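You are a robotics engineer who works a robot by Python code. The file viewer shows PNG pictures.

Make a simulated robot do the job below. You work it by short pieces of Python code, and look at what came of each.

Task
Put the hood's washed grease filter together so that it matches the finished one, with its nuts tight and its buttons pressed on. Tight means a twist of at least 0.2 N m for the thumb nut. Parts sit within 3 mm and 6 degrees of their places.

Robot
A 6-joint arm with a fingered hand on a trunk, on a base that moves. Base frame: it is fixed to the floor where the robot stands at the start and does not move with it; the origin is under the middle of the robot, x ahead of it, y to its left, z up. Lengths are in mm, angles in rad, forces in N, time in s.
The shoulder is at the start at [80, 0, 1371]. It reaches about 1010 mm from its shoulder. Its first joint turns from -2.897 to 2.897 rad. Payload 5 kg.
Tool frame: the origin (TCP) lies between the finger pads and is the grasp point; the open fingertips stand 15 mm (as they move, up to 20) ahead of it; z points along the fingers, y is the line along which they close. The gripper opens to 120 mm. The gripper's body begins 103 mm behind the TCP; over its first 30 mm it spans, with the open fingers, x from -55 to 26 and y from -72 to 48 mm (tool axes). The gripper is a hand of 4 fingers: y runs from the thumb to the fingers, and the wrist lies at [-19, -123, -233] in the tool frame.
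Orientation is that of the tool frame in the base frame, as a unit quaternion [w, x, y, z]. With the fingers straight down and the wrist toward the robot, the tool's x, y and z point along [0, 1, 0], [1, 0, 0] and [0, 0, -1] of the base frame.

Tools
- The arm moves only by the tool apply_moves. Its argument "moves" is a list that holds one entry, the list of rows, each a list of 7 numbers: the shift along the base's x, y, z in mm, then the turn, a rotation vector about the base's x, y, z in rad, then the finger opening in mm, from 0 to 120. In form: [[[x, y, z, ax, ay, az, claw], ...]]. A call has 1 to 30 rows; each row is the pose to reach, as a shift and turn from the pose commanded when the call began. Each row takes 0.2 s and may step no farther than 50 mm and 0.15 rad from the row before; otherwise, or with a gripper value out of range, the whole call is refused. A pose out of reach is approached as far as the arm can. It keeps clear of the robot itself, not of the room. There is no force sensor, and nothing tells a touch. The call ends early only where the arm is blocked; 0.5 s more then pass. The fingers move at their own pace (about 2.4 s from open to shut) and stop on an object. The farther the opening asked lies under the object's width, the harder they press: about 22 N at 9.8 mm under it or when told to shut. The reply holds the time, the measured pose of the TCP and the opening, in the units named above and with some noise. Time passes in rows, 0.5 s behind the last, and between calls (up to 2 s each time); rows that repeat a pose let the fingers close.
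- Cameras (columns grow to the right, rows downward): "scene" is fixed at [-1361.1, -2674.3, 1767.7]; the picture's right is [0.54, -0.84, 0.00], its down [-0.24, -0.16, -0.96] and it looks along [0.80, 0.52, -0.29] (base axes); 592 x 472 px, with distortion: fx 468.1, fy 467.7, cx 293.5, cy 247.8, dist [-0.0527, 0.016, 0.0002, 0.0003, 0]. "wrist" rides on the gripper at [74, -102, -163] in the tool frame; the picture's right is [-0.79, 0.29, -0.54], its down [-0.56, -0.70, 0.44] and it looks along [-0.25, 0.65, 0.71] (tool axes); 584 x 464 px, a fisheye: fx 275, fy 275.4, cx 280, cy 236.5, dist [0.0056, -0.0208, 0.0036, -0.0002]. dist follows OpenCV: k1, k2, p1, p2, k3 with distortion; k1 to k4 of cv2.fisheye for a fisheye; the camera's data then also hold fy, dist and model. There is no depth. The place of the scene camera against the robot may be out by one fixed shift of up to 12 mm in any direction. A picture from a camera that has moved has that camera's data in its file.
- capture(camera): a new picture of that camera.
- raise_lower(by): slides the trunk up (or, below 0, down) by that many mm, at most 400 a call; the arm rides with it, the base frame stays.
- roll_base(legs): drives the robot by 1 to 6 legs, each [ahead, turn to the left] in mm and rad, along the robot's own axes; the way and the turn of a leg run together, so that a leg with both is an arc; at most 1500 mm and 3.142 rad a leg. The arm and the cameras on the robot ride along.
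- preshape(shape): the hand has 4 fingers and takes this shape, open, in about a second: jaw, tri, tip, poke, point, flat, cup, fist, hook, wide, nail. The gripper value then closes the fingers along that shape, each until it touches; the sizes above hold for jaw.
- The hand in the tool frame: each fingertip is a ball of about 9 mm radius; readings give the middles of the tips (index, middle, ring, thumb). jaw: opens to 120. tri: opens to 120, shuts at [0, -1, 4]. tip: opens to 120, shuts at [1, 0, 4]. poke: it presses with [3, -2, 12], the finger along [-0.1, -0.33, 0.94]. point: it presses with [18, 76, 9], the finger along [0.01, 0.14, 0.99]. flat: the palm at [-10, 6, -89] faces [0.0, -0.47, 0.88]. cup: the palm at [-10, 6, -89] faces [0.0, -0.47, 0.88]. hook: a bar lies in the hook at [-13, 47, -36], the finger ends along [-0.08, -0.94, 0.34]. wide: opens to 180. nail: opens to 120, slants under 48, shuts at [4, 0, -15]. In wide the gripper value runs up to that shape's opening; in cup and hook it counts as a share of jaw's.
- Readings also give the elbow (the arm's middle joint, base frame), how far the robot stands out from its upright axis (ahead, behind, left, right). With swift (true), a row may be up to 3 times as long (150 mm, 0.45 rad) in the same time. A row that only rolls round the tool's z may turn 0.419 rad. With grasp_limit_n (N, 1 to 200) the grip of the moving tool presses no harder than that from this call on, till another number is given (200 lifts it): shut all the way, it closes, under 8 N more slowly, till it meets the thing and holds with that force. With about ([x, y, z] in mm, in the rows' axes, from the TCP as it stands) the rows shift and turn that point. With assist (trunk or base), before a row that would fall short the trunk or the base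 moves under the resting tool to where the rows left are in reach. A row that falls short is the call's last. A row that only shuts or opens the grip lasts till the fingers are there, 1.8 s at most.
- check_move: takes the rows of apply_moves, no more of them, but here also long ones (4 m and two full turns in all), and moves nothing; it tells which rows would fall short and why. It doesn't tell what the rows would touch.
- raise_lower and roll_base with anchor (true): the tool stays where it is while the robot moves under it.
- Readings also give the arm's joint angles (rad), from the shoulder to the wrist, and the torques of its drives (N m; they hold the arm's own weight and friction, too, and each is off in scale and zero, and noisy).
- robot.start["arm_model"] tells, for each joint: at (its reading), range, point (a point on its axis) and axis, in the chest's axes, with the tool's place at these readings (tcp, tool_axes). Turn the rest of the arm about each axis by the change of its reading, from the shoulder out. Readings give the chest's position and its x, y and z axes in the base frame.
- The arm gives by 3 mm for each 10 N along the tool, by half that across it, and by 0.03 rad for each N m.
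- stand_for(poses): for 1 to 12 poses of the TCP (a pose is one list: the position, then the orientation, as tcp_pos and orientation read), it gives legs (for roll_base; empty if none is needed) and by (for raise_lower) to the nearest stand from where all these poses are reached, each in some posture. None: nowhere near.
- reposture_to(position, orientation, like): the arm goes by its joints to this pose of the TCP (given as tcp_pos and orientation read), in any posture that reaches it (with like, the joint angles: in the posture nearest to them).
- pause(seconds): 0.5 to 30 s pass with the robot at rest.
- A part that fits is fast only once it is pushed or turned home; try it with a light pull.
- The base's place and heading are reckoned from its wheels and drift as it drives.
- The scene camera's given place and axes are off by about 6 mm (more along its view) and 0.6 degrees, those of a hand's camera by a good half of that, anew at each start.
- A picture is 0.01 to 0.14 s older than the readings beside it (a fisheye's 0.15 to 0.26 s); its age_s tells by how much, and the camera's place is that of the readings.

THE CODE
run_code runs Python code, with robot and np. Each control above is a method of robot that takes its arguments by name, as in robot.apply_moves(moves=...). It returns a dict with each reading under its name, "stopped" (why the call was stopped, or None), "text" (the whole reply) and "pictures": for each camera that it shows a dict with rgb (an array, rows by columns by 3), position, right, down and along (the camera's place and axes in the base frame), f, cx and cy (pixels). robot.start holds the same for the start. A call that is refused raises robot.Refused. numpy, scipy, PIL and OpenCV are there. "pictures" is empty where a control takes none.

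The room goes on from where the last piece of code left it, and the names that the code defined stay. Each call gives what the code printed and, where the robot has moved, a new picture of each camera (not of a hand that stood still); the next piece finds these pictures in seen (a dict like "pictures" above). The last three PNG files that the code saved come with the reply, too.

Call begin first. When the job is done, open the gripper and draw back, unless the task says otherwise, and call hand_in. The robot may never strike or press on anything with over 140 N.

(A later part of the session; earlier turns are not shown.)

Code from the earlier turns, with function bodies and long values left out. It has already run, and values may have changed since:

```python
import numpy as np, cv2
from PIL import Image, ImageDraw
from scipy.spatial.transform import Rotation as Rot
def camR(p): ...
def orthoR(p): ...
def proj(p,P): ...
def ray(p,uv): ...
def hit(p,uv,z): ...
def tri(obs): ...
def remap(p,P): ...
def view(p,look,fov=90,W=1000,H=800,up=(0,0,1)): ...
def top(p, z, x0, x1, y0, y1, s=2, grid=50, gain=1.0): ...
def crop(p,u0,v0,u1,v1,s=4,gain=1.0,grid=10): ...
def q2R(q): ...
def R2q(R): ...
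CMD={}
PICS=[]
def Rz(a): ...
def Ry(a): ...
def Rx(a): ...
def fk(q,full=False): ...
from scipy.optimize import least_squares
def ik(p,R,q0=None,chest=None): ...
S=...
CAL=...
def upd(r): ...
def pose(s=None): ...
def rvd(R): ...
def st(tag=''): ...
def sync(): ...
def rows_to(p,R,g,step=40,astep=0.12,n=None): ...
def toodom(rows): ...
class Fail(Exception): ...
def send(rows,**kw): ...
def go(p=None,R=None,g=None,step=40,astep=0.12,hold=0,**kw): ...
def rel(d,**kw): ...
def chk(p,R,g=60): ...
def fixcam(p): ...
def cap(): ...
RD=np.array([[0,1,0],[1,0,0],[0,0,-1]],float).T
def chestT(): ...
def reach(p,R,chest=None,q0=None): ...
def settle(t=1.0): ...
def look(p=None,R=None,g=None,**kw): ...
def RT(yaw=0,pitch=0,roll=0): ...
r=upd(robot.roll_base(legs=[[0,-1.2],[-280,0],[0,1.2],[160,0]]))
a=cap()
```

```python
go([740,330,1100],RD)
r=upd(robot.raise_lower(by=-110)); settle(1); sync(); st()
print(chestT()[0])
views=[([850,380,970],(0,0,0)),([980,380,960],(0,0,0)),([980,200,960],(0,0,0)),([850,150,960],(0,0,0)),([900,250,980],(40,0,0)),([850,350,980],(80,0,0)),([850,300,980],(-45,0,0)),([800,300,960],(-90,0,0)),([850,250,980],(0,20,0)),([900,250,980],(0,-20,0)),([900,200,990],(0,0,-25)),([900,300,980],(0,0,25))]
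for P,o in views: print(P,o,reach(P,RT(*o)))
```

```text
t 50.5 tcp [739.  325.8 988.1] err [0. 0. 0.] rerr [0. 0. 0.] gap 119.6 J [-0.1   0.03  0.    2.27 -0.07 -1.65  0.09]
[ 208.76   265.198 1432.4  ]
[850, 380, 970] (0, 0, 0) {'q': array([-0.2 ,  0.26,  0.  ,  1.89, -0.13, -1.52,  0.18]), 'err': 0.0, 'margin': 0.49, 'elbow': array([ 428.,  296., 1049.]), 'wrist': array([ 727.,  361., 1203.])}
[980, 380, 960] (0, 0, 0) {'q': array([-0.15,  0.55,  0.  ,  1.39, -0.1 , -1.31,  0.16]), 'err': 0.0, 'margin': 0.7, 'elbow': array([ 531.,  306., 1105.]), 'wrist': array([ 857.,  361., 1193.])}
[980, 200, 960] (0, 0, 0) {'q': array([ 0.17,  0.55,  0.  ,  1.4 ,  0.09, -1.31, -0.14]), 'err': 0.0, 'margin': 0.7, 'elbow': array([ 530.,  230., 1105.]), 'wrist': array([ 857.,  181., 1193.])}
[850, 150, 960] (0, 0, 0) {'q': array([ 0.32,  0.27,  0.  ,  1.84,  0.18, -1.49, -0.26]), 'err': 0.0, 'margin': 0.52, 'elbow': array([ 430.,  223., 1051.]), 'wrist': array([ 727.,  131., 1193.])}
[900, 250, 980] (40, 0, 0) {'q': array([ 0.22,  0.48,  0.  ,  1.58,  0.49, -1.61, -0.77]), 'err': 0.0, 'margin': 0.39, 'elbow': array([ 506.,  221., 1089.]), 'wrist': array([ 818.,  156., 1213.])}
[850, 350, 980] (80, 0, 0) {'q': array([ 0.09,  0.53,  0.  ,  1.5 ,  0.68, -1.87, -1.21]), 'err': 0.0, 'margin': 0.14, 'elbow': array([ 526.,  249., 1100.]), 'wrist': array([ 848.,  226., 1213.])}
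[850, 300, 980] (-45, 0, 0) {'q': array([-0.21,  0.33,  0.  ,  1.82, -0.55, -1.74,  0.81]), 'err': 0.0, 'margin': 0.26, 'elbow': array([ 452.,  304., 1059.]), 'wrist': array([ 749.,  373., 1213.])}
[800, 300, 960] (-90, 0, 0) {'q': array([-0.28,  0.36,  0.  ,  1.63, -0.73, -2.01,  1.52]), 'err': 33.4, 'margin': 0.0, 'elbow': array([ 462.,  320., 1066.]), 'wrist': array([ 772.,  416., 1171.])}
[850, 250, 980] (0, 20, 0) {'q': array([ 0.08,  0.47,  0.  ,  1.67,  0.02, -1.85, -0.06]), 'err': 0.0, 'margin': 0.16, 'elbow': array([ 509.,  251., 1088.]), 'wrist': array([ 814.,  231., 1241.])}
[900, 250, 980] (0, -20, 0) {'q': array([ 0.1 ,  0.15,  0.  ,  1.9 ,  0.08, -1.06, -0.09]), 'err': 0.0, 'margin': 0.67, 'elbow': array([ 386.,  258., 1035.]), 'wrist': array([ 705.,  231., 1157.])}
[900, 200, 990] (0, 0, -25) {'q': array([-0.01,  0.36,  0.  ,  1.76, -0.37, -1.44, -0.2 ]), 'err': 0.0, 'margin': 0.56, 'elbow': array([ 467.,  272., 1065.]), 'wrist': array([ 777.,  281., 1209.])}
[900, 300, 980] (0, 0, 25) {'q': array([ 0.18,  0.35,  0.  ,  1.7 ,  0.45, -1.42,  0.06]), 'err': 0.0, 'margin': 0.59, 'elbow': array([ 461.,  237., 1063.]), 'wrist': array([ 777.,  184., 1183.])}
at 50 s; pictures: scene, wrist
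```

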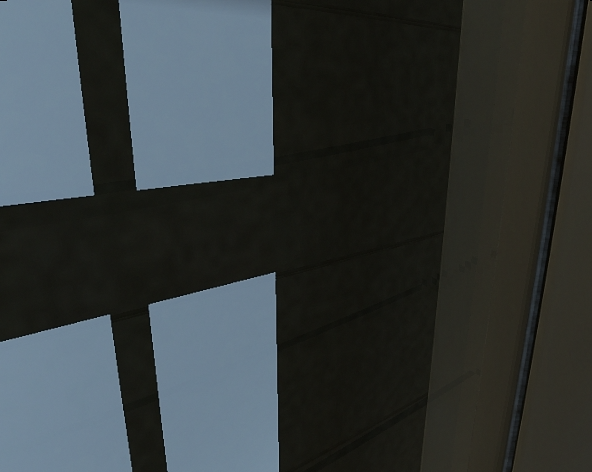

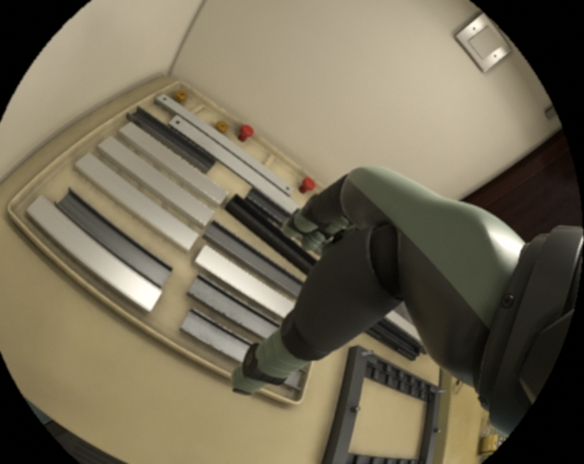

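```python
views[7]=([820,280,950],(-70,0,0))
ids=[]
for P,o in views:
    a=look(P,RT(*o)); ids.append(a['id'])
print(ids)
def sheet(ids,cols=4,s=0.55):
    ims=[cv2.resize(PICS[i]['rgb'],None,fx=s,fy=s,interpolation=cv2.INTER_AREA) for i in ids]
    for im,i in zip(ims,ids): cv2.putText(im,str(i),(5,20),0,0.7,(255,0,0),2)
    while len(ims)%cols: ims.append(np.zeros_like(ims[0]))
    return Image.fromarray(np.vstack([np.hstack(ims[i:i+cols]) for i in range(0,len(ims),cols)]))
sheet(ids).save('a.png')
top(PICS[ids[1]],830,860,1140,340,660,s=3.5,grid=20).save('b.png')
top(PICS[ids[2]],830,860,1140,160,480,s=3.5,grid=20).save('c.png')
```

```text
pic 13 t 52.7 tcp [848.1 380.4 968.3] err [-1.9  0.4 -1.7] rerr [-0.1  0.1  0.1] gap 120.1 J [-0.19  0.26  0.    1.89 -0.13 -1.51  0.18]
pic 14 t 55.0 tcp [979.3 382.1 960.4] err [-0.7  2.1  0.4] rerr [-0.1  0.1  0.1] gap 120.1 J [-0.15  0.55  0.    1.39 -0.1  -1.3   0.16]
pic 15 t 57.3 tcp [979.  200.2 960.8] err [-1.   0.2  0.8] rerr [-0.1  0.1  0.1] gap 120.1 J [ 0.17  0.55  0.    1.4   0.09 -1.31 -0.15]
pic 16 t 59.6 tcp [848.9 149.8 960. ] err [-1.1 -0.2  0. ] rerr [0.  0.  0.1] gap 120.1 J [ 0.32  0.28  0.    1.84  0.18 -1.49 -0.26]
pic 17 t 62.1 tcp [898.6 250.4 980.2] err [-1.4  0.4  0.2] rerr [-0.1  0.1 -0.2] gap 120.1 J [ 0.22  0.48  0.    1.58  0.49 -1.62 -0.77]
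pic 18 t 64.8 tcp [850.6 351.4 979. ] err [ 0.6  1.4 -1. ] rerr [-0.4  0.1  0. ] gap 120.1 J [ 0.09  0.53  0.    1.49  0.67 -1.87 -1.21]
pic 19 t 70.0 tcp [850.2 301.  980.4] err [0.2 1.  0.4] rerr [-0.1  0.1 -0.1] gap 120.1 J [-0.21  0.33  0.    1.82 -0.55 -1.74  0.8 ]
pic 20 t 72.1 tcp [820.1 281.9 950.4] err [0.1 1.9 0.4] rerr [-0.2 -0.2  0.1] gap 120.1 J [-0.24  0.33  0.    1.72 -0.69 -1.9   1.2 ]
pic 21 t 75.8 tcp [850.2 250.1 981.2] err [0.2 0.1 1.2] rerr [-0.   0.1  0. ] gap 120.1 J [ 0.08  0.48  0.    1.67  0.02 -1.86 -0.06]
pic 22 t 78.3 tcp [897.9 251.1 981. ] err [-2.1  1.1  1. ] rerr [-0.1  0.4  0.2] gap 120.1 J [ 0.1   0.15  0.    1.9   0.09 -1.06 -0.09]
pic 23 t 80.7 tcp [899.5 200.2 991. ] err [-0.5  0.2  1. ] rerr [ 0.2 -0.1 -0.1] gap 120.1 J [-0.01  0.36  0.    1.77 -0.36 -1.45 -0.2 ]
pic 24 t 83.8 tcp [901.2 301.2 981.7] err [1.2 1.2 1.7] rerr [-0.  -0.1  0. ] gap 120.1 J [ 0.18  0.35  0.    1.7   0.45 -1.42  0.06]
[13, 14, 15, 16, 17, 18, 19, 20, 21, 22, 23, 24]
at 84 s; pictures: scene, wrist, a.png, b.png, c.png
```

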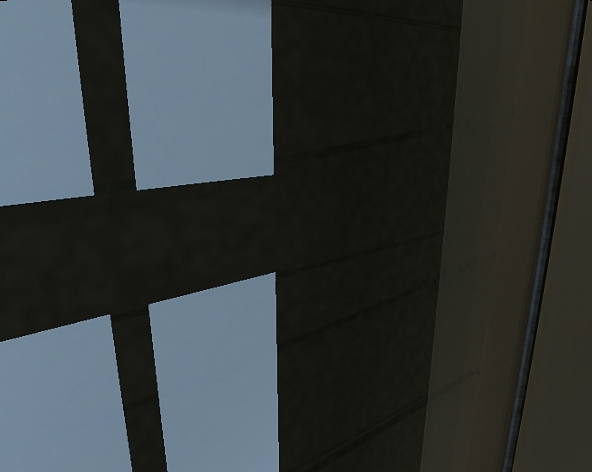

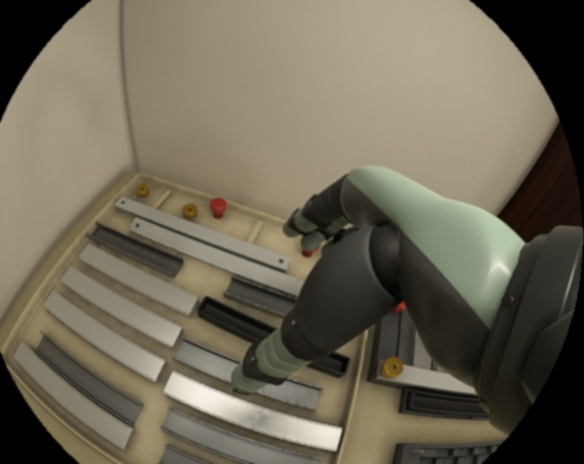

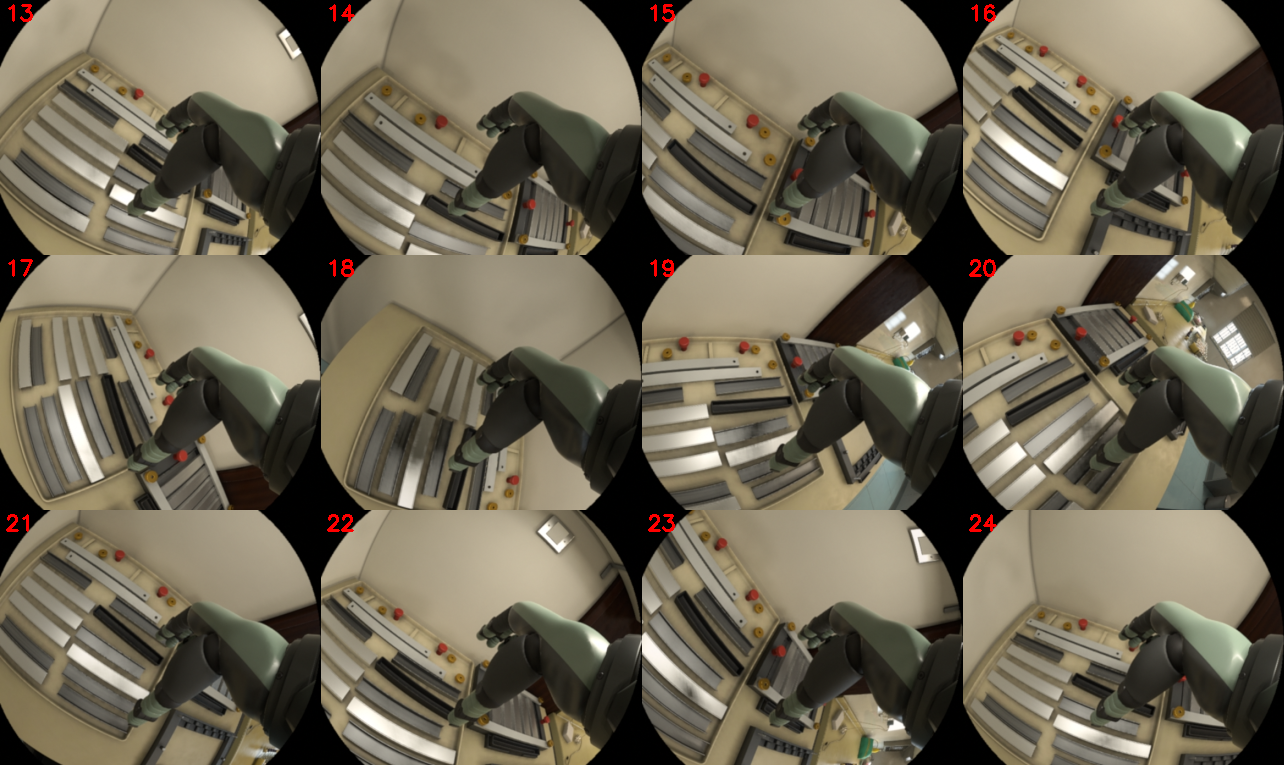

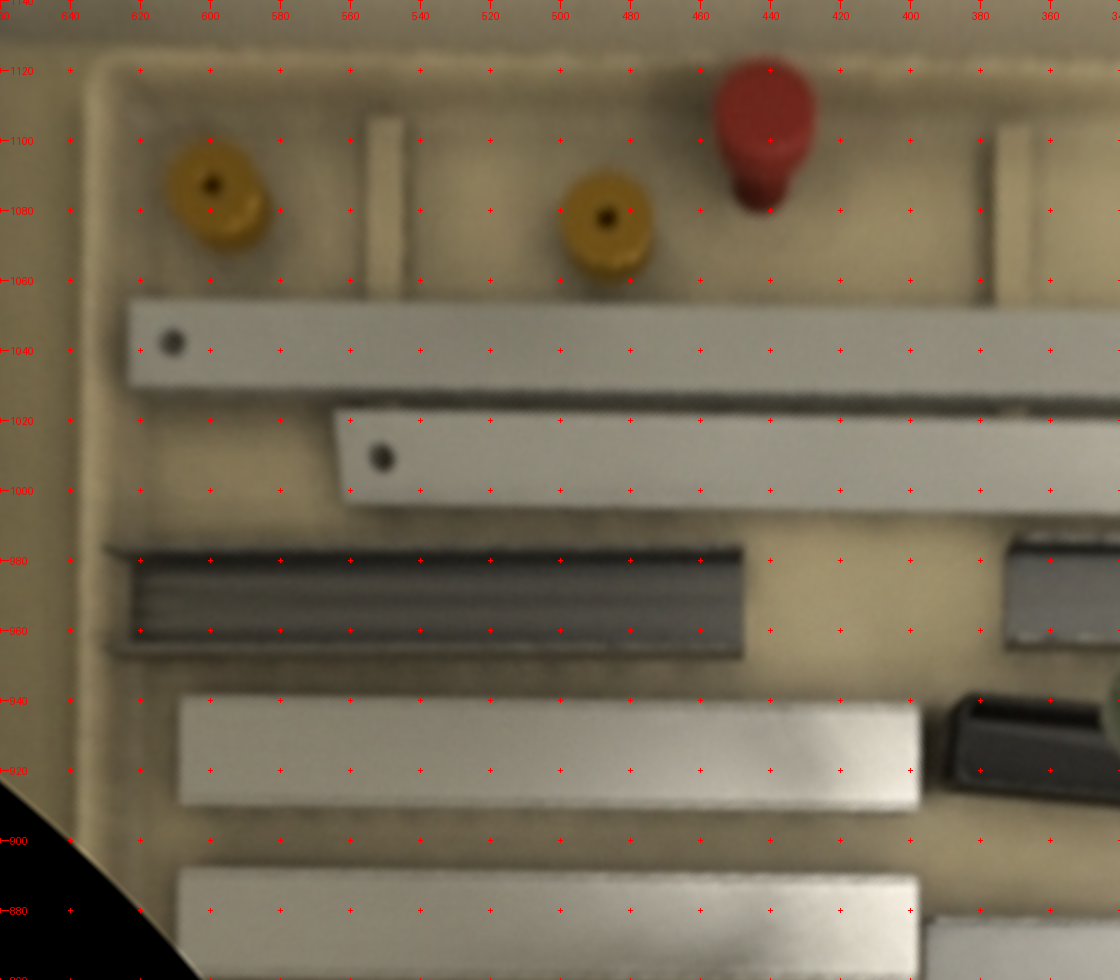

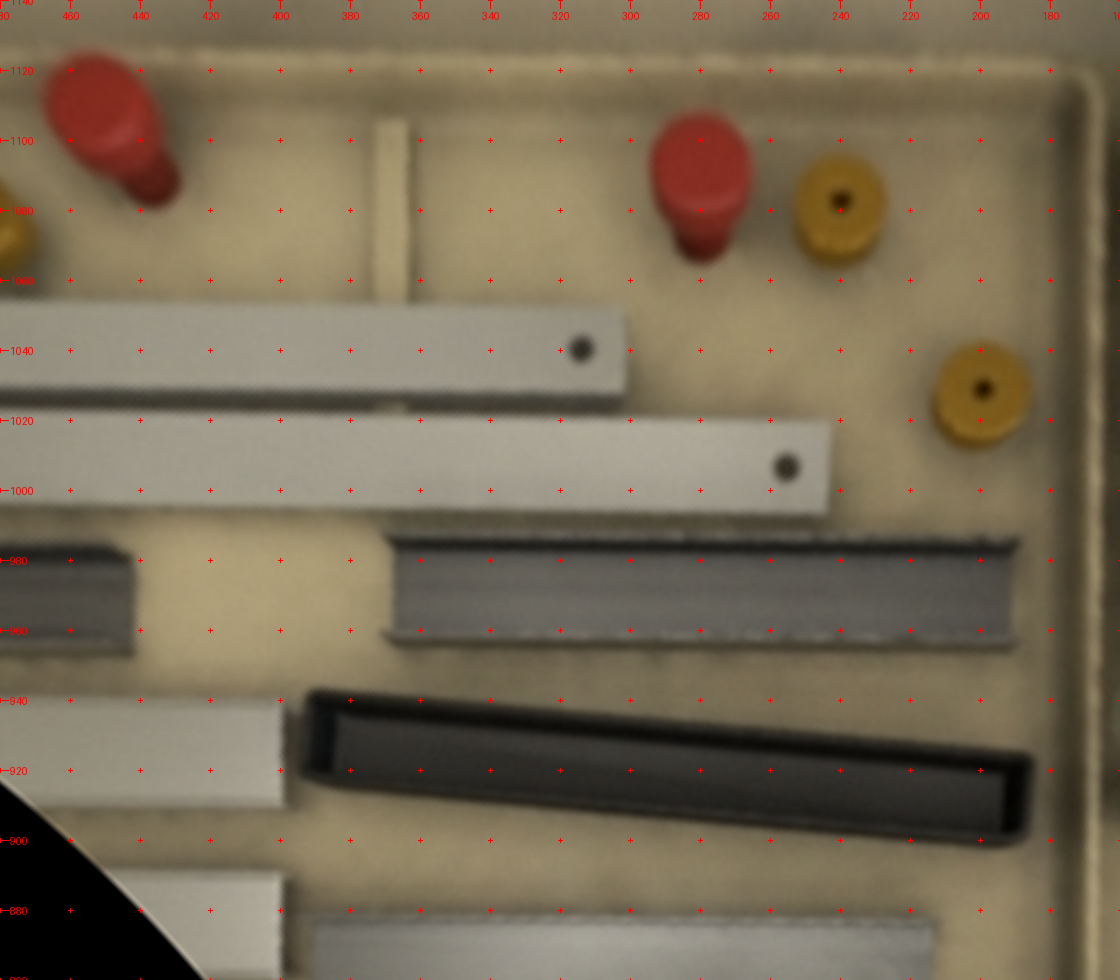

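```python
open('/workdir/h4.py','w').write('''
HANDPOLY=np.array([(226,400),(228,368),(244,340),(274,322),(292,290),(305,262),(290,245),(278,232),(284,212),(305,195),(345,165),(385,160),(450,195),(520,228),(584,218),(584,464),(492,464),(470,392),(440,378),(400,312),(360,345),(330,368),(290,385),(255,402)],np.int32)
def mkmask(poly):
    m=np.ones((464,584),np.uint8)
    if poly is not None: cv2.fillPoly(m,[poly],0)
    u,v=np.meshgrid(np.arange(584),np.arange(464)); m[np.hypot(u-280,v-236.5)>292]=0
    m[:3]=0;m[-3:]=0;m[:,:3]=0;m[:,-3:]=0
    return m
MASK=mkmask(HANDPOLY); MASK0=mkmask(None)
def vis(p,uv):
    m=p.get('mask',MASK); uv=np.asarray(uv); u=np.round(uv[...,0]).astype(int); v=np.round(uv[...,1]).astype(int)
    ok=(u>=0)&(u<584)&(v>=0)&(v<464)
    return ok&(m[np.clip(v,0,463),np.clip(u,0,583)]>0)
def patch(p,X,half=12,s=4):
    g=(np.arange(int(2*half*s)+1))/s-half
    A,B=np.meshgrid(-g,-g,indexing='ij'); P=np.stack([X[0]+A,X[1]+B,np.full_like(A,X[2])],-1)
    return remap(p,P),P
def hole(p,X,search=5,rad=3.0):
    a,P=patch(p,X,half=14); g=a.astype(float).mean(-1); s=4
    d=cv2.GaussianBlur(g,(0,0),rad*s*0.6)-cv2.GaussianBlur(g,(0,0),rad*s*1.1)
    rr=np.linalg.norm(P[...,:2]-X[:2],axis=-1); d2=np.where(rr<search,d,1e9)
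    i,j=np.unravel_index(np.argmin(d2),d.shape)
    if rr[i,j]>search-0.4: return None
    di=0.5*(d[i-1,j]-d[i+1,j])/(d[i-1,j]-2*d[i,j]+d[i+1,j]); dj=0.5*(d[i,j-1]-d[i,j+1])/(d[i,j-1]-2*d[i,j]+d[i,j+1])
    Y=P[i,j]-np.array([di,dj,0])/s
    return proj(p,Y),-d[i,j]
''')
exec(open('/workdir/h4.py').read())
FE={'rA1':[1042,611,830],'rA2':[1040.5,314,830],'rB1':[1009.5,551,830],'rB2':[1006.5,255,830],'n1':[1087,599.5,830],'n2':[1078,486.5,830],'n3':[1083,240,830],'n4':[1029,199,830],'f1':[916,146,865],'f2':[1112,146,865],'f3':[916,-150,865]}
FE={k:np.array(v,float) for k,v in FE.items()}
def featsheet(keys,ids,half=14,s=3):
    rows=[]
    for k in keys:
        row=[]
        for i in ids:
            a,_=patch(PICS[i],FE[k],half,s); a=a.copy(); c=a.shape[0]//2
            cv2.drawMarker(a,(c,c),(0,255,0),0,5,1)
            if not vis(PICS[i],proj(PICS[i],FE[k])): a//=4
            row.append(a)
        rows.append(np.hstack(row))
    return Image.fromarray(np.vstack(rows))
featsheet(list(FE),ids).save('a.png')
```

```text
at 84 s; pictures: a.png
```

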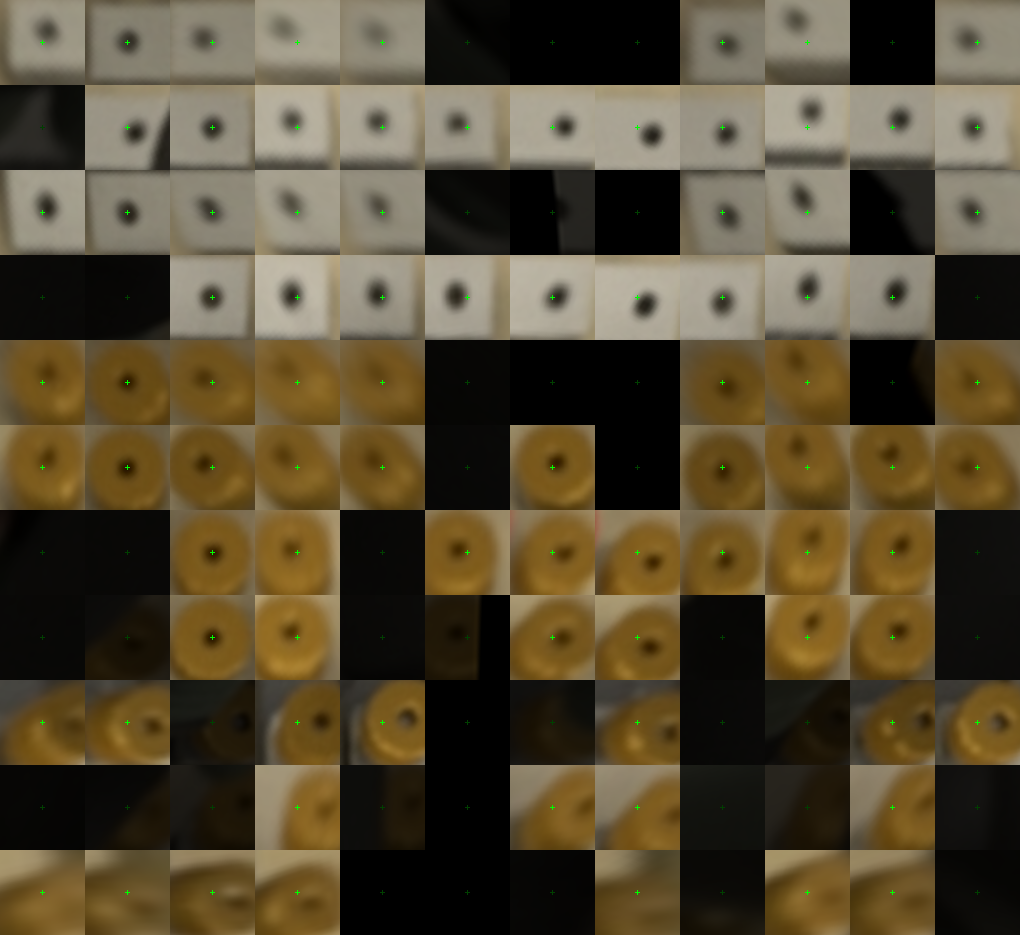

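```python
keys=['rA1','rA2','rB1','rB2','n2','n3','n4','f1']
FE['f1']=np.array([917,137,866.])
def detect(keys,ids,search=7.5):
    O=[]
    for k in keys:
        for i in ids:
            p=PICS[i]
            if not vis(p,proj(p,FE[k])): continue
            h=hole(p,FE[k],search,rad=3 if k[0]=='r' else 2.3)
            if h is None: continue
            if h[1]>(3 if k[0]=='r' else 2.0): O.append((k,i,h[0],h[1]))
    return O
def ba(O,keys,ids,intr=False):
    def setx(x):
        CAL['dR']=Rot.from_rotvec(x[:3]/100).as_matrix(); CAL['dt']=x[3:6].copy()
        CAL['f']=CAL['fy']=x[6]*intr; CAL['cx']=x[7]*intr; CAL['cy']=x[8]*intr
        for i in ids: fixcam(PICS[i])
        for j,k in enumerate(keys): FE[k]=x[9+3*j:12+3*j].copy()
    def f(x):
        setx(x)
        return np.r_[np.concatenate([proj(PICS[i],FE[k])-uv for k,i,uv,w in O]),x[:3]*0.1,x[3:6]*0.03,x[6:9]*0.1]
    x0=np.r_[np.zeros(9),np.concatenate([FE[k] for k in keys])]
    s=least_squares(f,x0,loss='soft_l1',f_scale=0.3); r=f(s.x)[:-9].reshape(-1,2)
    cov=np.linalg.inv(s.jac.T@s.jac)*np.mean(r**2)
    print('x',s.x[:9],'sd',np.sqrt(np.diag(cov))[:9],'rms',np.sqrt(np.mean(r**2)))
    return r
O=detect(keys,ids); print(len(O))
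r=ba(O,keys,ids)
O=detect(keys,ids,4); print(len(O))
r=ba(O,keys,ids,True)
r=ba(O,keys,ids)
for k in keys: print(k,FE[k])
for i in ids: print(i,[(o[0],tuple(e.round(1).tolist())) for o,e in zip(O,r) if o[1]==i])
featsheet(keys,ids).save('a.png')
```

```text
65
x [-0.542 -0.176  0.11  -0.64   1.048 -4.189 -0.     0.    -0.   ] sd [0.17  0.216 0.109 0.813 0.815 0.409 4.011 4.011 4.011] rms 0.40112939832780814
67
x [-0.503 -0.046  0.088 -1.058  1.086 -2.556 -1.041 -0.623  0.125] sd [0.498 0.533 0.105 1.049 0.882 2.062 1.264 1.649 1.512] rms 0.38383354485770776
x [-0.541 -0.154  0.09  -0.544  1.079 -4.219 -0.     0.     0.   ] sd [0.157 0.192 0.101 0.699 0.775 0.393 3.88  3.88  3.88 ] rms 0.3879928046986083
rA1 [1036.072  607.326  840.239]
rA2 [1033.937  314.727  840.033]
rB1 [1005.602  549.799  836.902]
rB2 [1002.975  257.191  836.141]
n2 [1071.832  486.311  839.685]
n3 [1075.126  242.432  840.326]
n4 [1022.986  202.768  839.866]
f1 [913.134 139.085 869.922]
13 [('rA1', (-0.1, 0.2)), ('rB1', (0.0, 0.1)), ('n2', (-0.4, -0.1)), ('f1', (-0.1, -0.7))]
14 [('rA1', (0.7, 0.0)), ('rB1', (0.9, -0.1)), ('n2', (1.0, 0.0)), ('f1', (1.0, -0.0))]
15 [('rA1', (-0.0, -0.2)), ('rA2', (-0.2, -0.2)), ('rB1', (-0.2, -0.2)), ('rB2', (-0.2, -0.3)), ('n2', (-0.2, -0.1)), ('n3', (-0.4, 0.0)), ('n4', (-0.5, -0.1))]
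16 [('rA1', (0.1, 0.3)), ('rA2', (0.5, 0.2)), ('rB1', (0.1, 0.4)), ('rB2', (0.7, 0.2)), ('n2', (0.4, 0.4)), ('n3', (0.8, 0.1)), ('n4', (0.4, -0.0)), ('f1', (0.6, 0.3))]
17 [('rA1', (-0.4, -0.4)), ('rA2', (-0.4, -0.3)), ('rB1', (-0.5, -0.2)), ('rB2', (-0.3, -0.5)), ('n2', (-0.3, -0.5)), ('f1', (-1.7, -0.4))]
18 [('rA2', (-0.1, 0.1)), ('rB2', (-0.0, 0.3)), ('n3', (0.2, 0.0)), ('n4', (0.0, 0.0))]
19 [('rA2', (0.5, 1.0)), ('rB2', (0.5, 1.0)), ('n2', (0.1, 0.8)), ('n3', (0.4, 0.9)), ('n4', (0.3, 0.9))]
20 [('rA2', (-0.3, -0.2)), ('rB2', (-0.4, -0.0)), ('n3', (-0.5, -0.2)), ('n4', (-0.4, -0.2)), ('f1', (-0.2, -0.2))]
21 [('rA1', (-0.1, -0.4)), ('rA2', (0.1, -0.2)), ('rB1', (-0.1, -0.4)), ('rB2', (-0.0, -0.1)), ('n2', (-0.0, -0.3)), ('n3', (-0.1, -0.1))]
22 [('rA1', (-0.2, 0.0)), ('rA2', (-0.3, 0.0)), ('rB1', (-0.1, 0.0)), ('rB2', (-0.1, -0.0)), ('n2', (-0.1, 0.2)), ('n3', (-0.3, 0.0)), ('n4', (-0.3, 0.1))]
23 [('rA2', (0.2, 0.1)), ('rB2', (0.3, 0.2)), ('n2', (0.1, -0.1)), ('n3', (0.2, 0.1)), ('n4', (0.3, 0.2)), ('f1', (0.1, 0.3))]
24 [('rA1', (0.1, 0.0)), ('rA2', (0.2, 0.1)), ('rB1', (0.2, 0.1)), ('n2', (0.4, -0.2)), ('f1', (-0.4, 0.1))]
at 84 s; pictures: a.png
```

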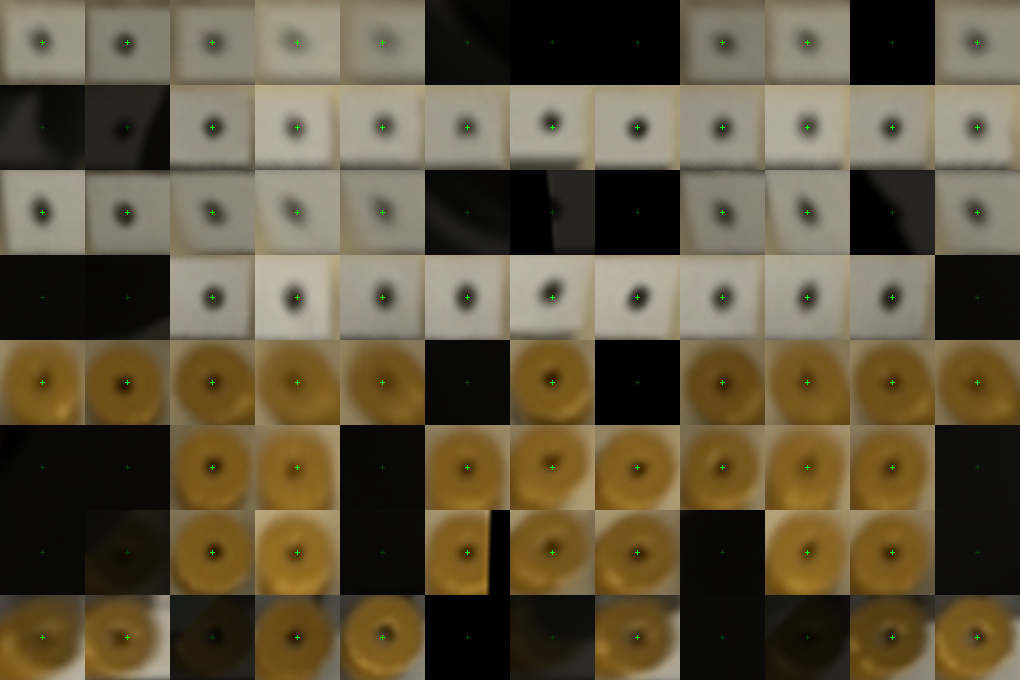

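```python
go([800,300,990],RD); go([640,300,930],RD)
sh={}
for name in ('nail','tip','tri','jaw'):
    r=upd(robot.preshape(shape=name)); CMD['g']=S['finger_gap']
    for g in (60,42,30,15,0):
        go(g=g,hold=3); settle(0.5); a=cap(); sh[name,g]=a['id']
        print(name,g,S['finger_gap'],S['fingertips'])
def cs(ids,box=(200,190,380,400),s=2,cols=5,gain=1.3):
    ims=[np.array(crop(PICS[i],*box,s=s,gain=gain,grid=0)) for i in ids]
    for im,i in zip(ims,ids): cv2.putText(im,str(i),(5,20),0,0.7,(255,0,0),2)
    while len(ims)%cols: ims.append(np.zeros_like(ims[0]))
    return Image.fromarray(np.vstack([np.hstack(ims[i:i+cols]) for i in range(0,len(ims),cols)]))
cs([sh[n,g] for n in ('nail','tip') for g in (60,42,30,15,0)],box=(220,200,380,380)).save('a.png')
cs([sh[n,g] for n in ('tri','jaw') for g in (60,42,30,15,0)],box=(220,200,380,380)).save('b.png')
```

```text
nail 60 59.9 [[1.0, 38.7, -4.7], [-11.5, -3.5, -55.8], [-33.2, -9.4, -64.8], [-0.8, -40.0, -5.2]]
nail 42 41.0 [[2.6, 30.3, -15.4], [-11.5, -3.5, -55.8], [-32.5, -8.1, -65.5], [3.0, -30.5, -16.7]]
nail 30 31.5 [[3.6, 24.8, -15.5], [-11.5, -3.5, -55.8], [-32.5, -8.1, -65.5], [2.2, -25.6, -17.0]]
nail 15 15.7 [[4.7, 16.9, -14.4], [-12.4, -3.7, -54.2], [-32.5, -8.1, -65.5], [3.5, -18.1, -17.2]]
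nail 0 0.4 [[5.7, 4.8, -15.0], [-10.3, -3.0, -68.7], [-33.3, -5.8, -77.1], [1.4, -8.3, -17.9]]
tip 60 59.4 [[0.9, 39.0, 5.3], [-10.8, -3.9, -55.5], [-32.9, -8.0, -66.4], [-0.4, -40.0, 2.9]]
tip 42 41.9 [[1.2, 30.4, 5.2], [-10.8, -3.9, -55.5], [-32.9, -8.0, -66.4], [0.0, -31.2, 2.8]]
tip 30 31.1 [[0.8, 24.0, 4.7], [-10.8, -3.9, -55.5], [-32.9, -8.0, -66.4], [-0.1, -25.0, 3.4]]
tip 15 18.1 [[2.0, 15.8, 4.7], [-10.8, -3.9, -55.5], [-32.9, -8.0, -66.4], [0.2, -17.3, 2.2]]
tip 0 0.1 [[3.2, 3.6, 4.8], [-11.1, -3.3, -68.0], [-34.4, -4.4, -76.6], [-8.6, -0.6, 0.7]]
tri 60 59.2 [[10.9, 39.1, 5.6], [-11.0, 38.6, 5.6], [-33.4, -7.2, -65.0], [-0.7, -40.2, 3.4]]
tri 42 42.4 [[11.1, 29.6, 5.0], [-10.7, 30.1, 3.8], [-33.4, -7.2, -65.0], [0.1, -31.4, 4.5]]
tri 30 31.8 [[10.4, 23.9, 3.8], [-11.1, 23.7, 4.0], [-33.4, -7.2, -65.0], [-0.5, -25.2, 3.2]]
tri 15 15.4 [[10.9, 17.0, 4.5], [-10.6, 16.4, 5.1], [-32.2, -8.4, -65.0], [-0.3, -17.2, 3.1]]
tri 0 0.1 [[10.4, 3.7, 4.7], [-12.1, 2.5, 2.7], [-32.4, -6.3, -77.5], [0.0, -3.7, 1.4]]
jaw 60 60.4 [[8.5, 38.9, 4.3], [-13.9, 38.6, 4.4], [-34.3, 40.5, 1.3], [0.9, -40.9, 4.2]]
jaw 42 42.2 [[7.8, 30.4, 4.6], [-14.4, 30.5, 4.9], [-35.7, 31.1, 0.4], [-0.3, -31.2, 4.0]]
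jaw 30 29.2 [[7.8, 24.4, 5.3], [-14.2, 24.0, 4.9], [-34.6, 24.7, 1.3], [-0.7, -24.8, 4.4]]
jaw 15 15.1 [[7.9, 15.8, 5.5], [-14.1, 17.4, 4.0], [-35.7, 16.1, 1.3], [0.0, -18.3, 2.9]]
jaw 0 0.0 [[10.0, 6.1, 5.1], [-13.9, 3.3, 4.9], [-35.2, 5.5, 0.8], [0.5, -2.3, 2.3]]
at 140 s; pictures: scene, wrist, a.png, b.png
```

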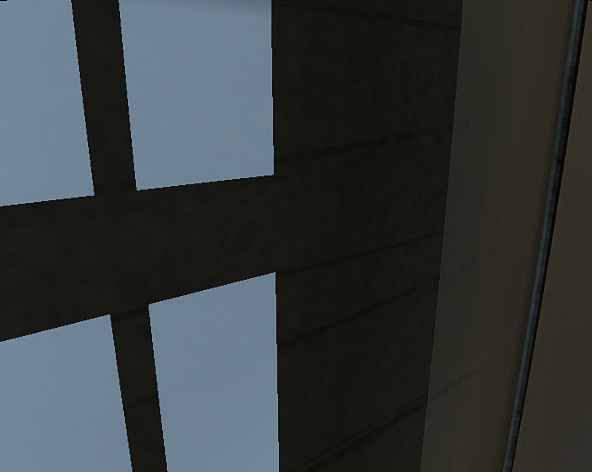

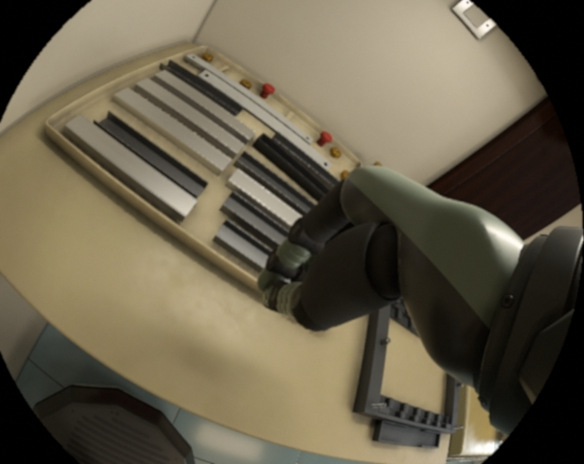

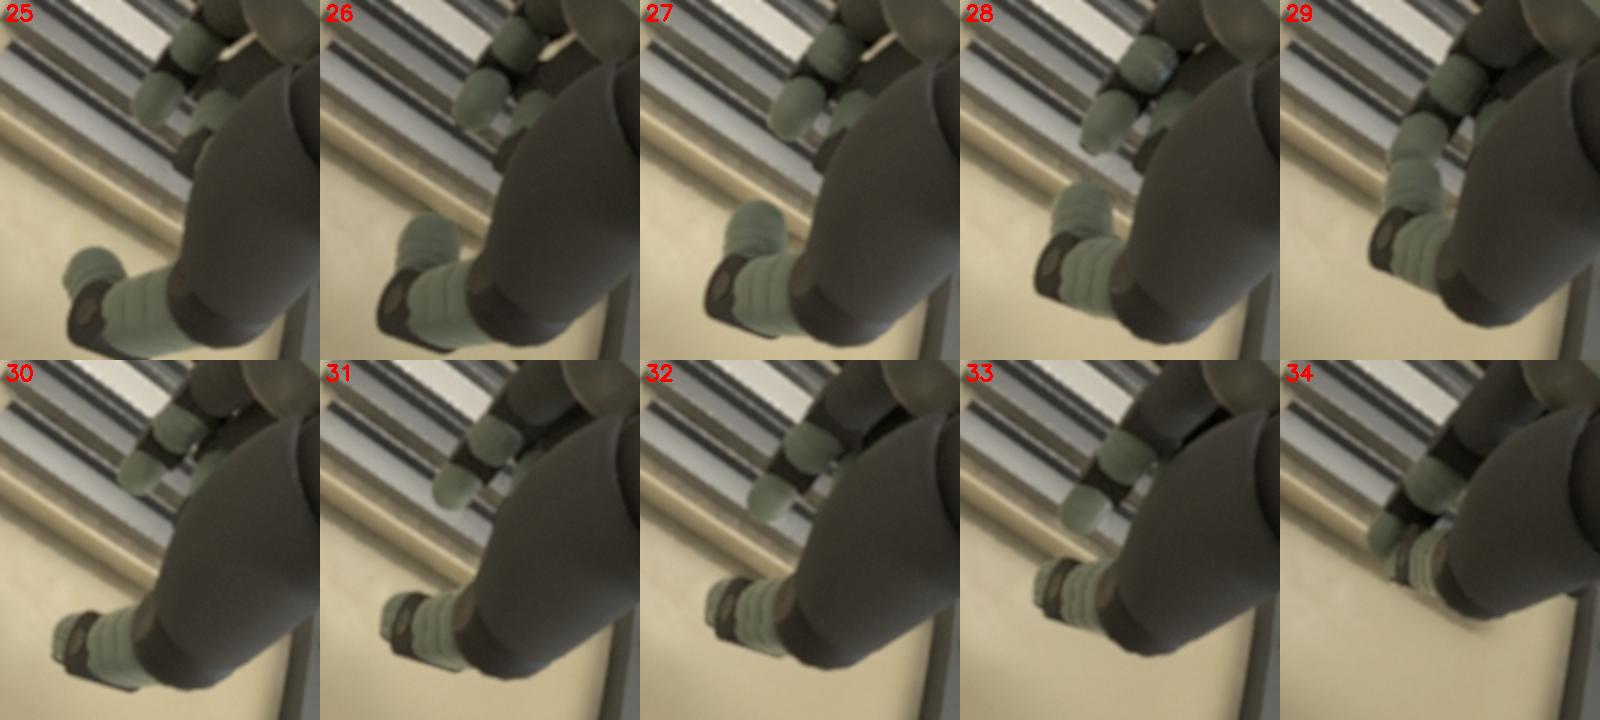

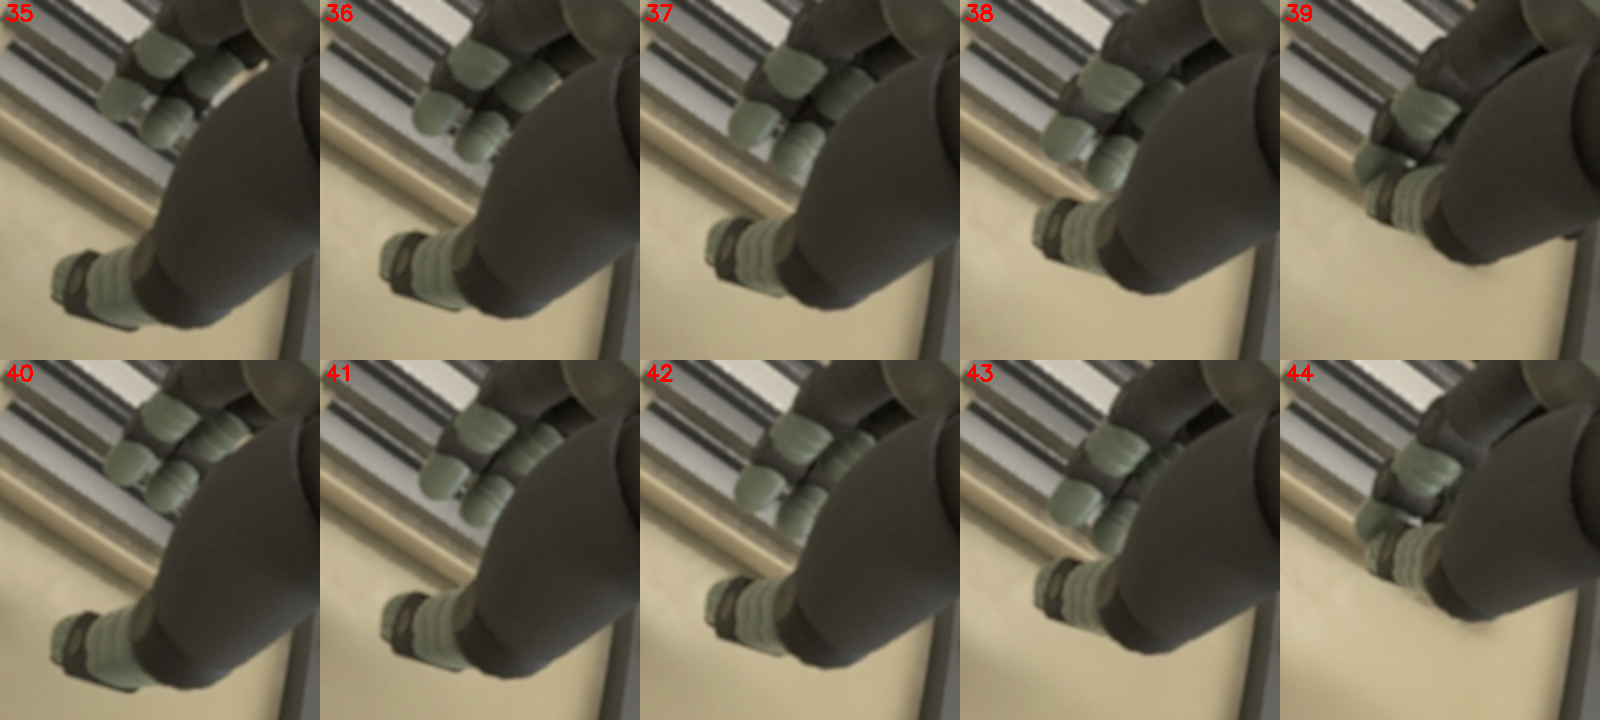

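```python
go(g=60,hold=2)
r=upd(robot.preshape(shape='fist')); CMD['g']=S['finger_gap']; print(S['finger_gap'],S['fingertips'])
views=[([700,-10,905],(0,0,0)),([700,-150,905],(0,0,0)),([700,-270,905],(0,0,0)),([860,-20,905],(0,0,0)),([860,-260,905],(0,0,0)),([760,-40,905],(-45,0,0)),([660,0,905],(-85,0,0)),([780,0,905],(-85,0,0)),([640,-150,905],(-85,0,0)),([830,-100,905],(45,0,0))]
for P,o in views: print(P,o,reach(P,RT(*o)))
```

```text
0.1 [[7.0, -6.9, -66.6], [-12.2, -9.7, -64.3], [-33.0, -13.5, -68.0], [24.7, 23.8, -23.2]]
[700, -10, 905] (0, 0, 0) {'q': array([ 0.81,  0.12,  0.  ,  1.87,  0.45, -1.52, -0.71]), 'err': 0.0, 'margin': 0.49, 'elbow': array([ 350.,  204., 1034.]), 'wrist': array([ 577.,  -29., 1138.])}
[700, -150, 905] (0, 0, 0) {'q': array([ 1.  ,  0.38,  0.  ,  1.5 ,  0.53, -1.5 , -0.92]), 'err': 0.0, 'margin': 0.51, 'elbow': array([ 392.,  110., 1070.]), 'wrist': array([ 577., -169., 1138.])}
[700, -270, 905] (0, 0, 0) {'q': array([ 1.11,  0.68,  0.  ,  1.  ,  0.58, -1.38, -1.12]), 'err': 0.0, 'margin': 0.63, 'elbow': array([ 419.,   14., 1140.]), 'wrist': array([ 577., -289., 1138.])}
[860, -20, 905] (0, 0, 0) {'q': array([ 0.62,  0.44,  0.  ,  1.42,  0.36, -1.31, -0.59]), 'err': 0.0, 'margin': 0.69, 'elbow': array([ 459.,  151., 1080.]), 'wrist': array([ 737.,  -39., 1138.])}
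[860, -260, 905] (0, 0, 0) {'q': array([ 0.9 ,  1.08,  0.  ,  0.21,  0.61, -0.91, -1.17]), 'err': 12.6, 'margin': 0.17, 'elbow': array([ 528.,  -23., 1274.]), 'wrist': array([ 729., -266., 1141.])}
[760, -40, 905] (-45, 0, 0) {'q': array([ 0.58,  0.18,  0.  ,  1.8 , -0.14, -1.35,  0.21]), 'err': 0.0, 'margin': 0.66, 'elbow': array([ 382.,  208., 1039.]), 'wrist': array([ 659.,   33., 1138.])}
[660, 0, 905] (-85, 0, 0) {'q': array([ 0.42,  0.02,  0.  ,  1.99, -0.56, -1.66,  0.92]), 'err': 0.0, 'margin': 0.35, 'elbow': array([ 333.,  248., 1027.]), 'wrist': array([ 630.,  121., 1138.])}
[780, 0, 905] (-85, 0, 0) {'q': array([ 0.32,  0.29,  0.  ,  1.64, -0.59, -1.64,  1.04]), 'err': 0.0, 'margin': 0.37, 'elbow': array([ 434.,  221., 1054.]), 'wrist': array([ 750.,  121., 1138.])}
[640, -150, 905] (-85, 0, 0) {'q': array([ 0.76,  0.18,  0.  ,  1.8 , -0.42, -1.48,  0.67]), 'err': 0.0, 'margin': 0.53, 'elbow': array([ 369.,  193., 1039.]), 'wrist': array([ 610.,  -29., 1138.])}
[830, -100, 905] (45, 0, 0) {'q': array([ 0.8 ,  0.82,  0.  ,  0.74,  0.65, -1.56, -1.58]), 'err': 0.0, 'margin': 0.45, 'elbow': array([ 517.,   39., 1182.]), 'wrist': array([ 757., -201., 1138.])}
at 143 s; pictures: scene, wrist
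```

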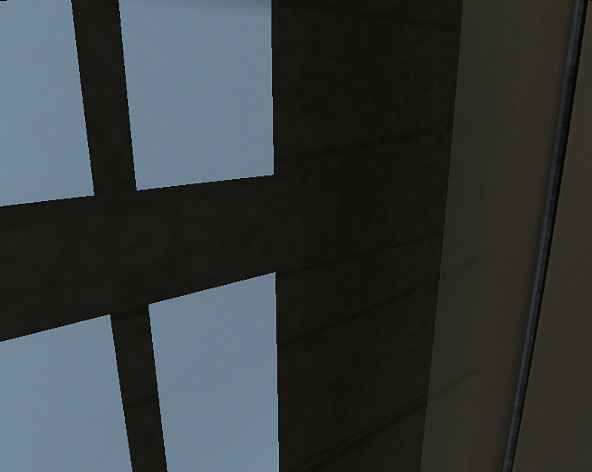

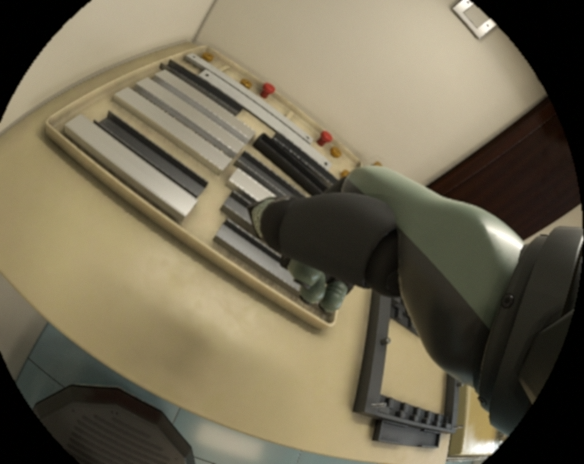

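```python
FISTPOLY=np.array([(246,215),(255,198),(300,190),(336,178),(350,162),(385,160),(450,195),(520,228),(584,218),(584,464),(492,464),(470,392),(440,378),(398,304),(355,296),(340,320),(305,312),(285,275),(255,245)],np.int32)
MFIST=mkmask(FISTPOLY)
CURMASK=[MFIST]
def capn(n=3):
    ps=[cap() for i in range(n)]
    for i in range(n-1): PICS.pop()
    p=ps[0]; 
    p['rgb']=np.clip(np.mean([q['rgb'].astype(float) for q in ps],0)+.5,0,255).astype(np.uint8); p['mask']=CURMASK[0]
    return p
def look(p=None,R=None,g=None,n=3,quiet=False,**kw):
    go(p,R,g,**kw); settle(1.5); q=capn(n)
    if not quiet: st('pic %d'%q['id'])
    return q
views[4]=([820,-230,905],(0,0,0))
idsF=[]
for P,o in views:
    a=look(P,RT(*o)); idsF.append(a['id'])
sheet(idsF).save('a.png')
top(PICS[idsF[1]],850,560,860,-260,120,s=3.5,grid=20,gain=1.5).save('b.png')
top(PICS[idsF[7]],850,560,860,-260,120,s=3.5,grid=20,gain=1.5).save('c.png')
```

```text
pic 45 t 146.7 tcp [700.8  -7.5 906.7] err [0.8 2.5 1.7] rerr [0.2 0.1 0.1] gap 0.1 J [ 0.81  0.13  0.    1.87  0.45 -1.52 -0.71]
pic 46 t 149.4 tcp [ 700.3 -146.8  905.7] err [0.3 3.2 0.7] rerr [0.2 0.  0.1] gap 0.1 J [ 1.    0.38  0.    1.51  0.53 -1.51 -0.91]
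pic 47 t 152.0 tcp [ 702.  -267.2  906. ] err [2.  2.8 1. ] rerr [0.2 0.  0.1] gap 0.1 J [ 1.1   0.67  0.    1.01  0.57 -1.39 -1.11]
pic 48 t 155.7 tcp [863.6 -18.  905.9] err [3.6 2.  0.9] rerr [0.2 0.  0.1] gap 0.1 J [ 0.61  0.44  0.    1.42  0.36 -1.32 -0.59]
pic 49 t 159.0 tcp [ 820.5 -230.6  906. ] err [ 0.5 -0.6  1. ] rerr [0.2 0.  0.1] gap 0.1 J [ 0.92  0.81  0.    0.76  0.53 -1.19 -1.01]
pic 50 t 162.8 tcp [761.9 -38.2 907.5] err [1.9 1.8 2.5] rerr [ 0.2 -0.   0.1] gap 0.1 J [ 0.58  0.18  0.    1.8  -0.14 -1.35  0.21]
pic 51 t 166.0 tcp [662.4   1.4 905.4] err [2.4 1.4 0.4] rerr [ 0.1 -0.1 -0.3] gap 0.1 J [ 0.42  0.03  0.    1.99 -0.56 -1.66  0.93]
pic 52 t 168.6 tcp [781.1   2.6 906.5] err [1.1 2.6 1.5] rerr [ 0.1 -0.1 -0.3] gap 0.1 J [ 0.32  0.29  0.    1.64 -0.59 -1.64  1.05]
pic 53 t 171.9 tcp [ 639.5 -149.3  905.3] err [-0.5  0.7  0.3] rerr [ 0.1 -0.1 -0.3] gap 0.1 J [ 0.76  0.18  0.    1.8  -0.42 -1.48  0.68]
pic 54 t 177.6 tcp [831.6 -98.2 906.5] err [1.6 1.8 1.5] rerr [ 0.1 -0.   0. ] gap 0.1 J [ 0.8   0.82  0.    0.74  0.65 -1.56 -1.58]
at 178 s; pictures: scene, wrist, a.png, b.png, c.png
```

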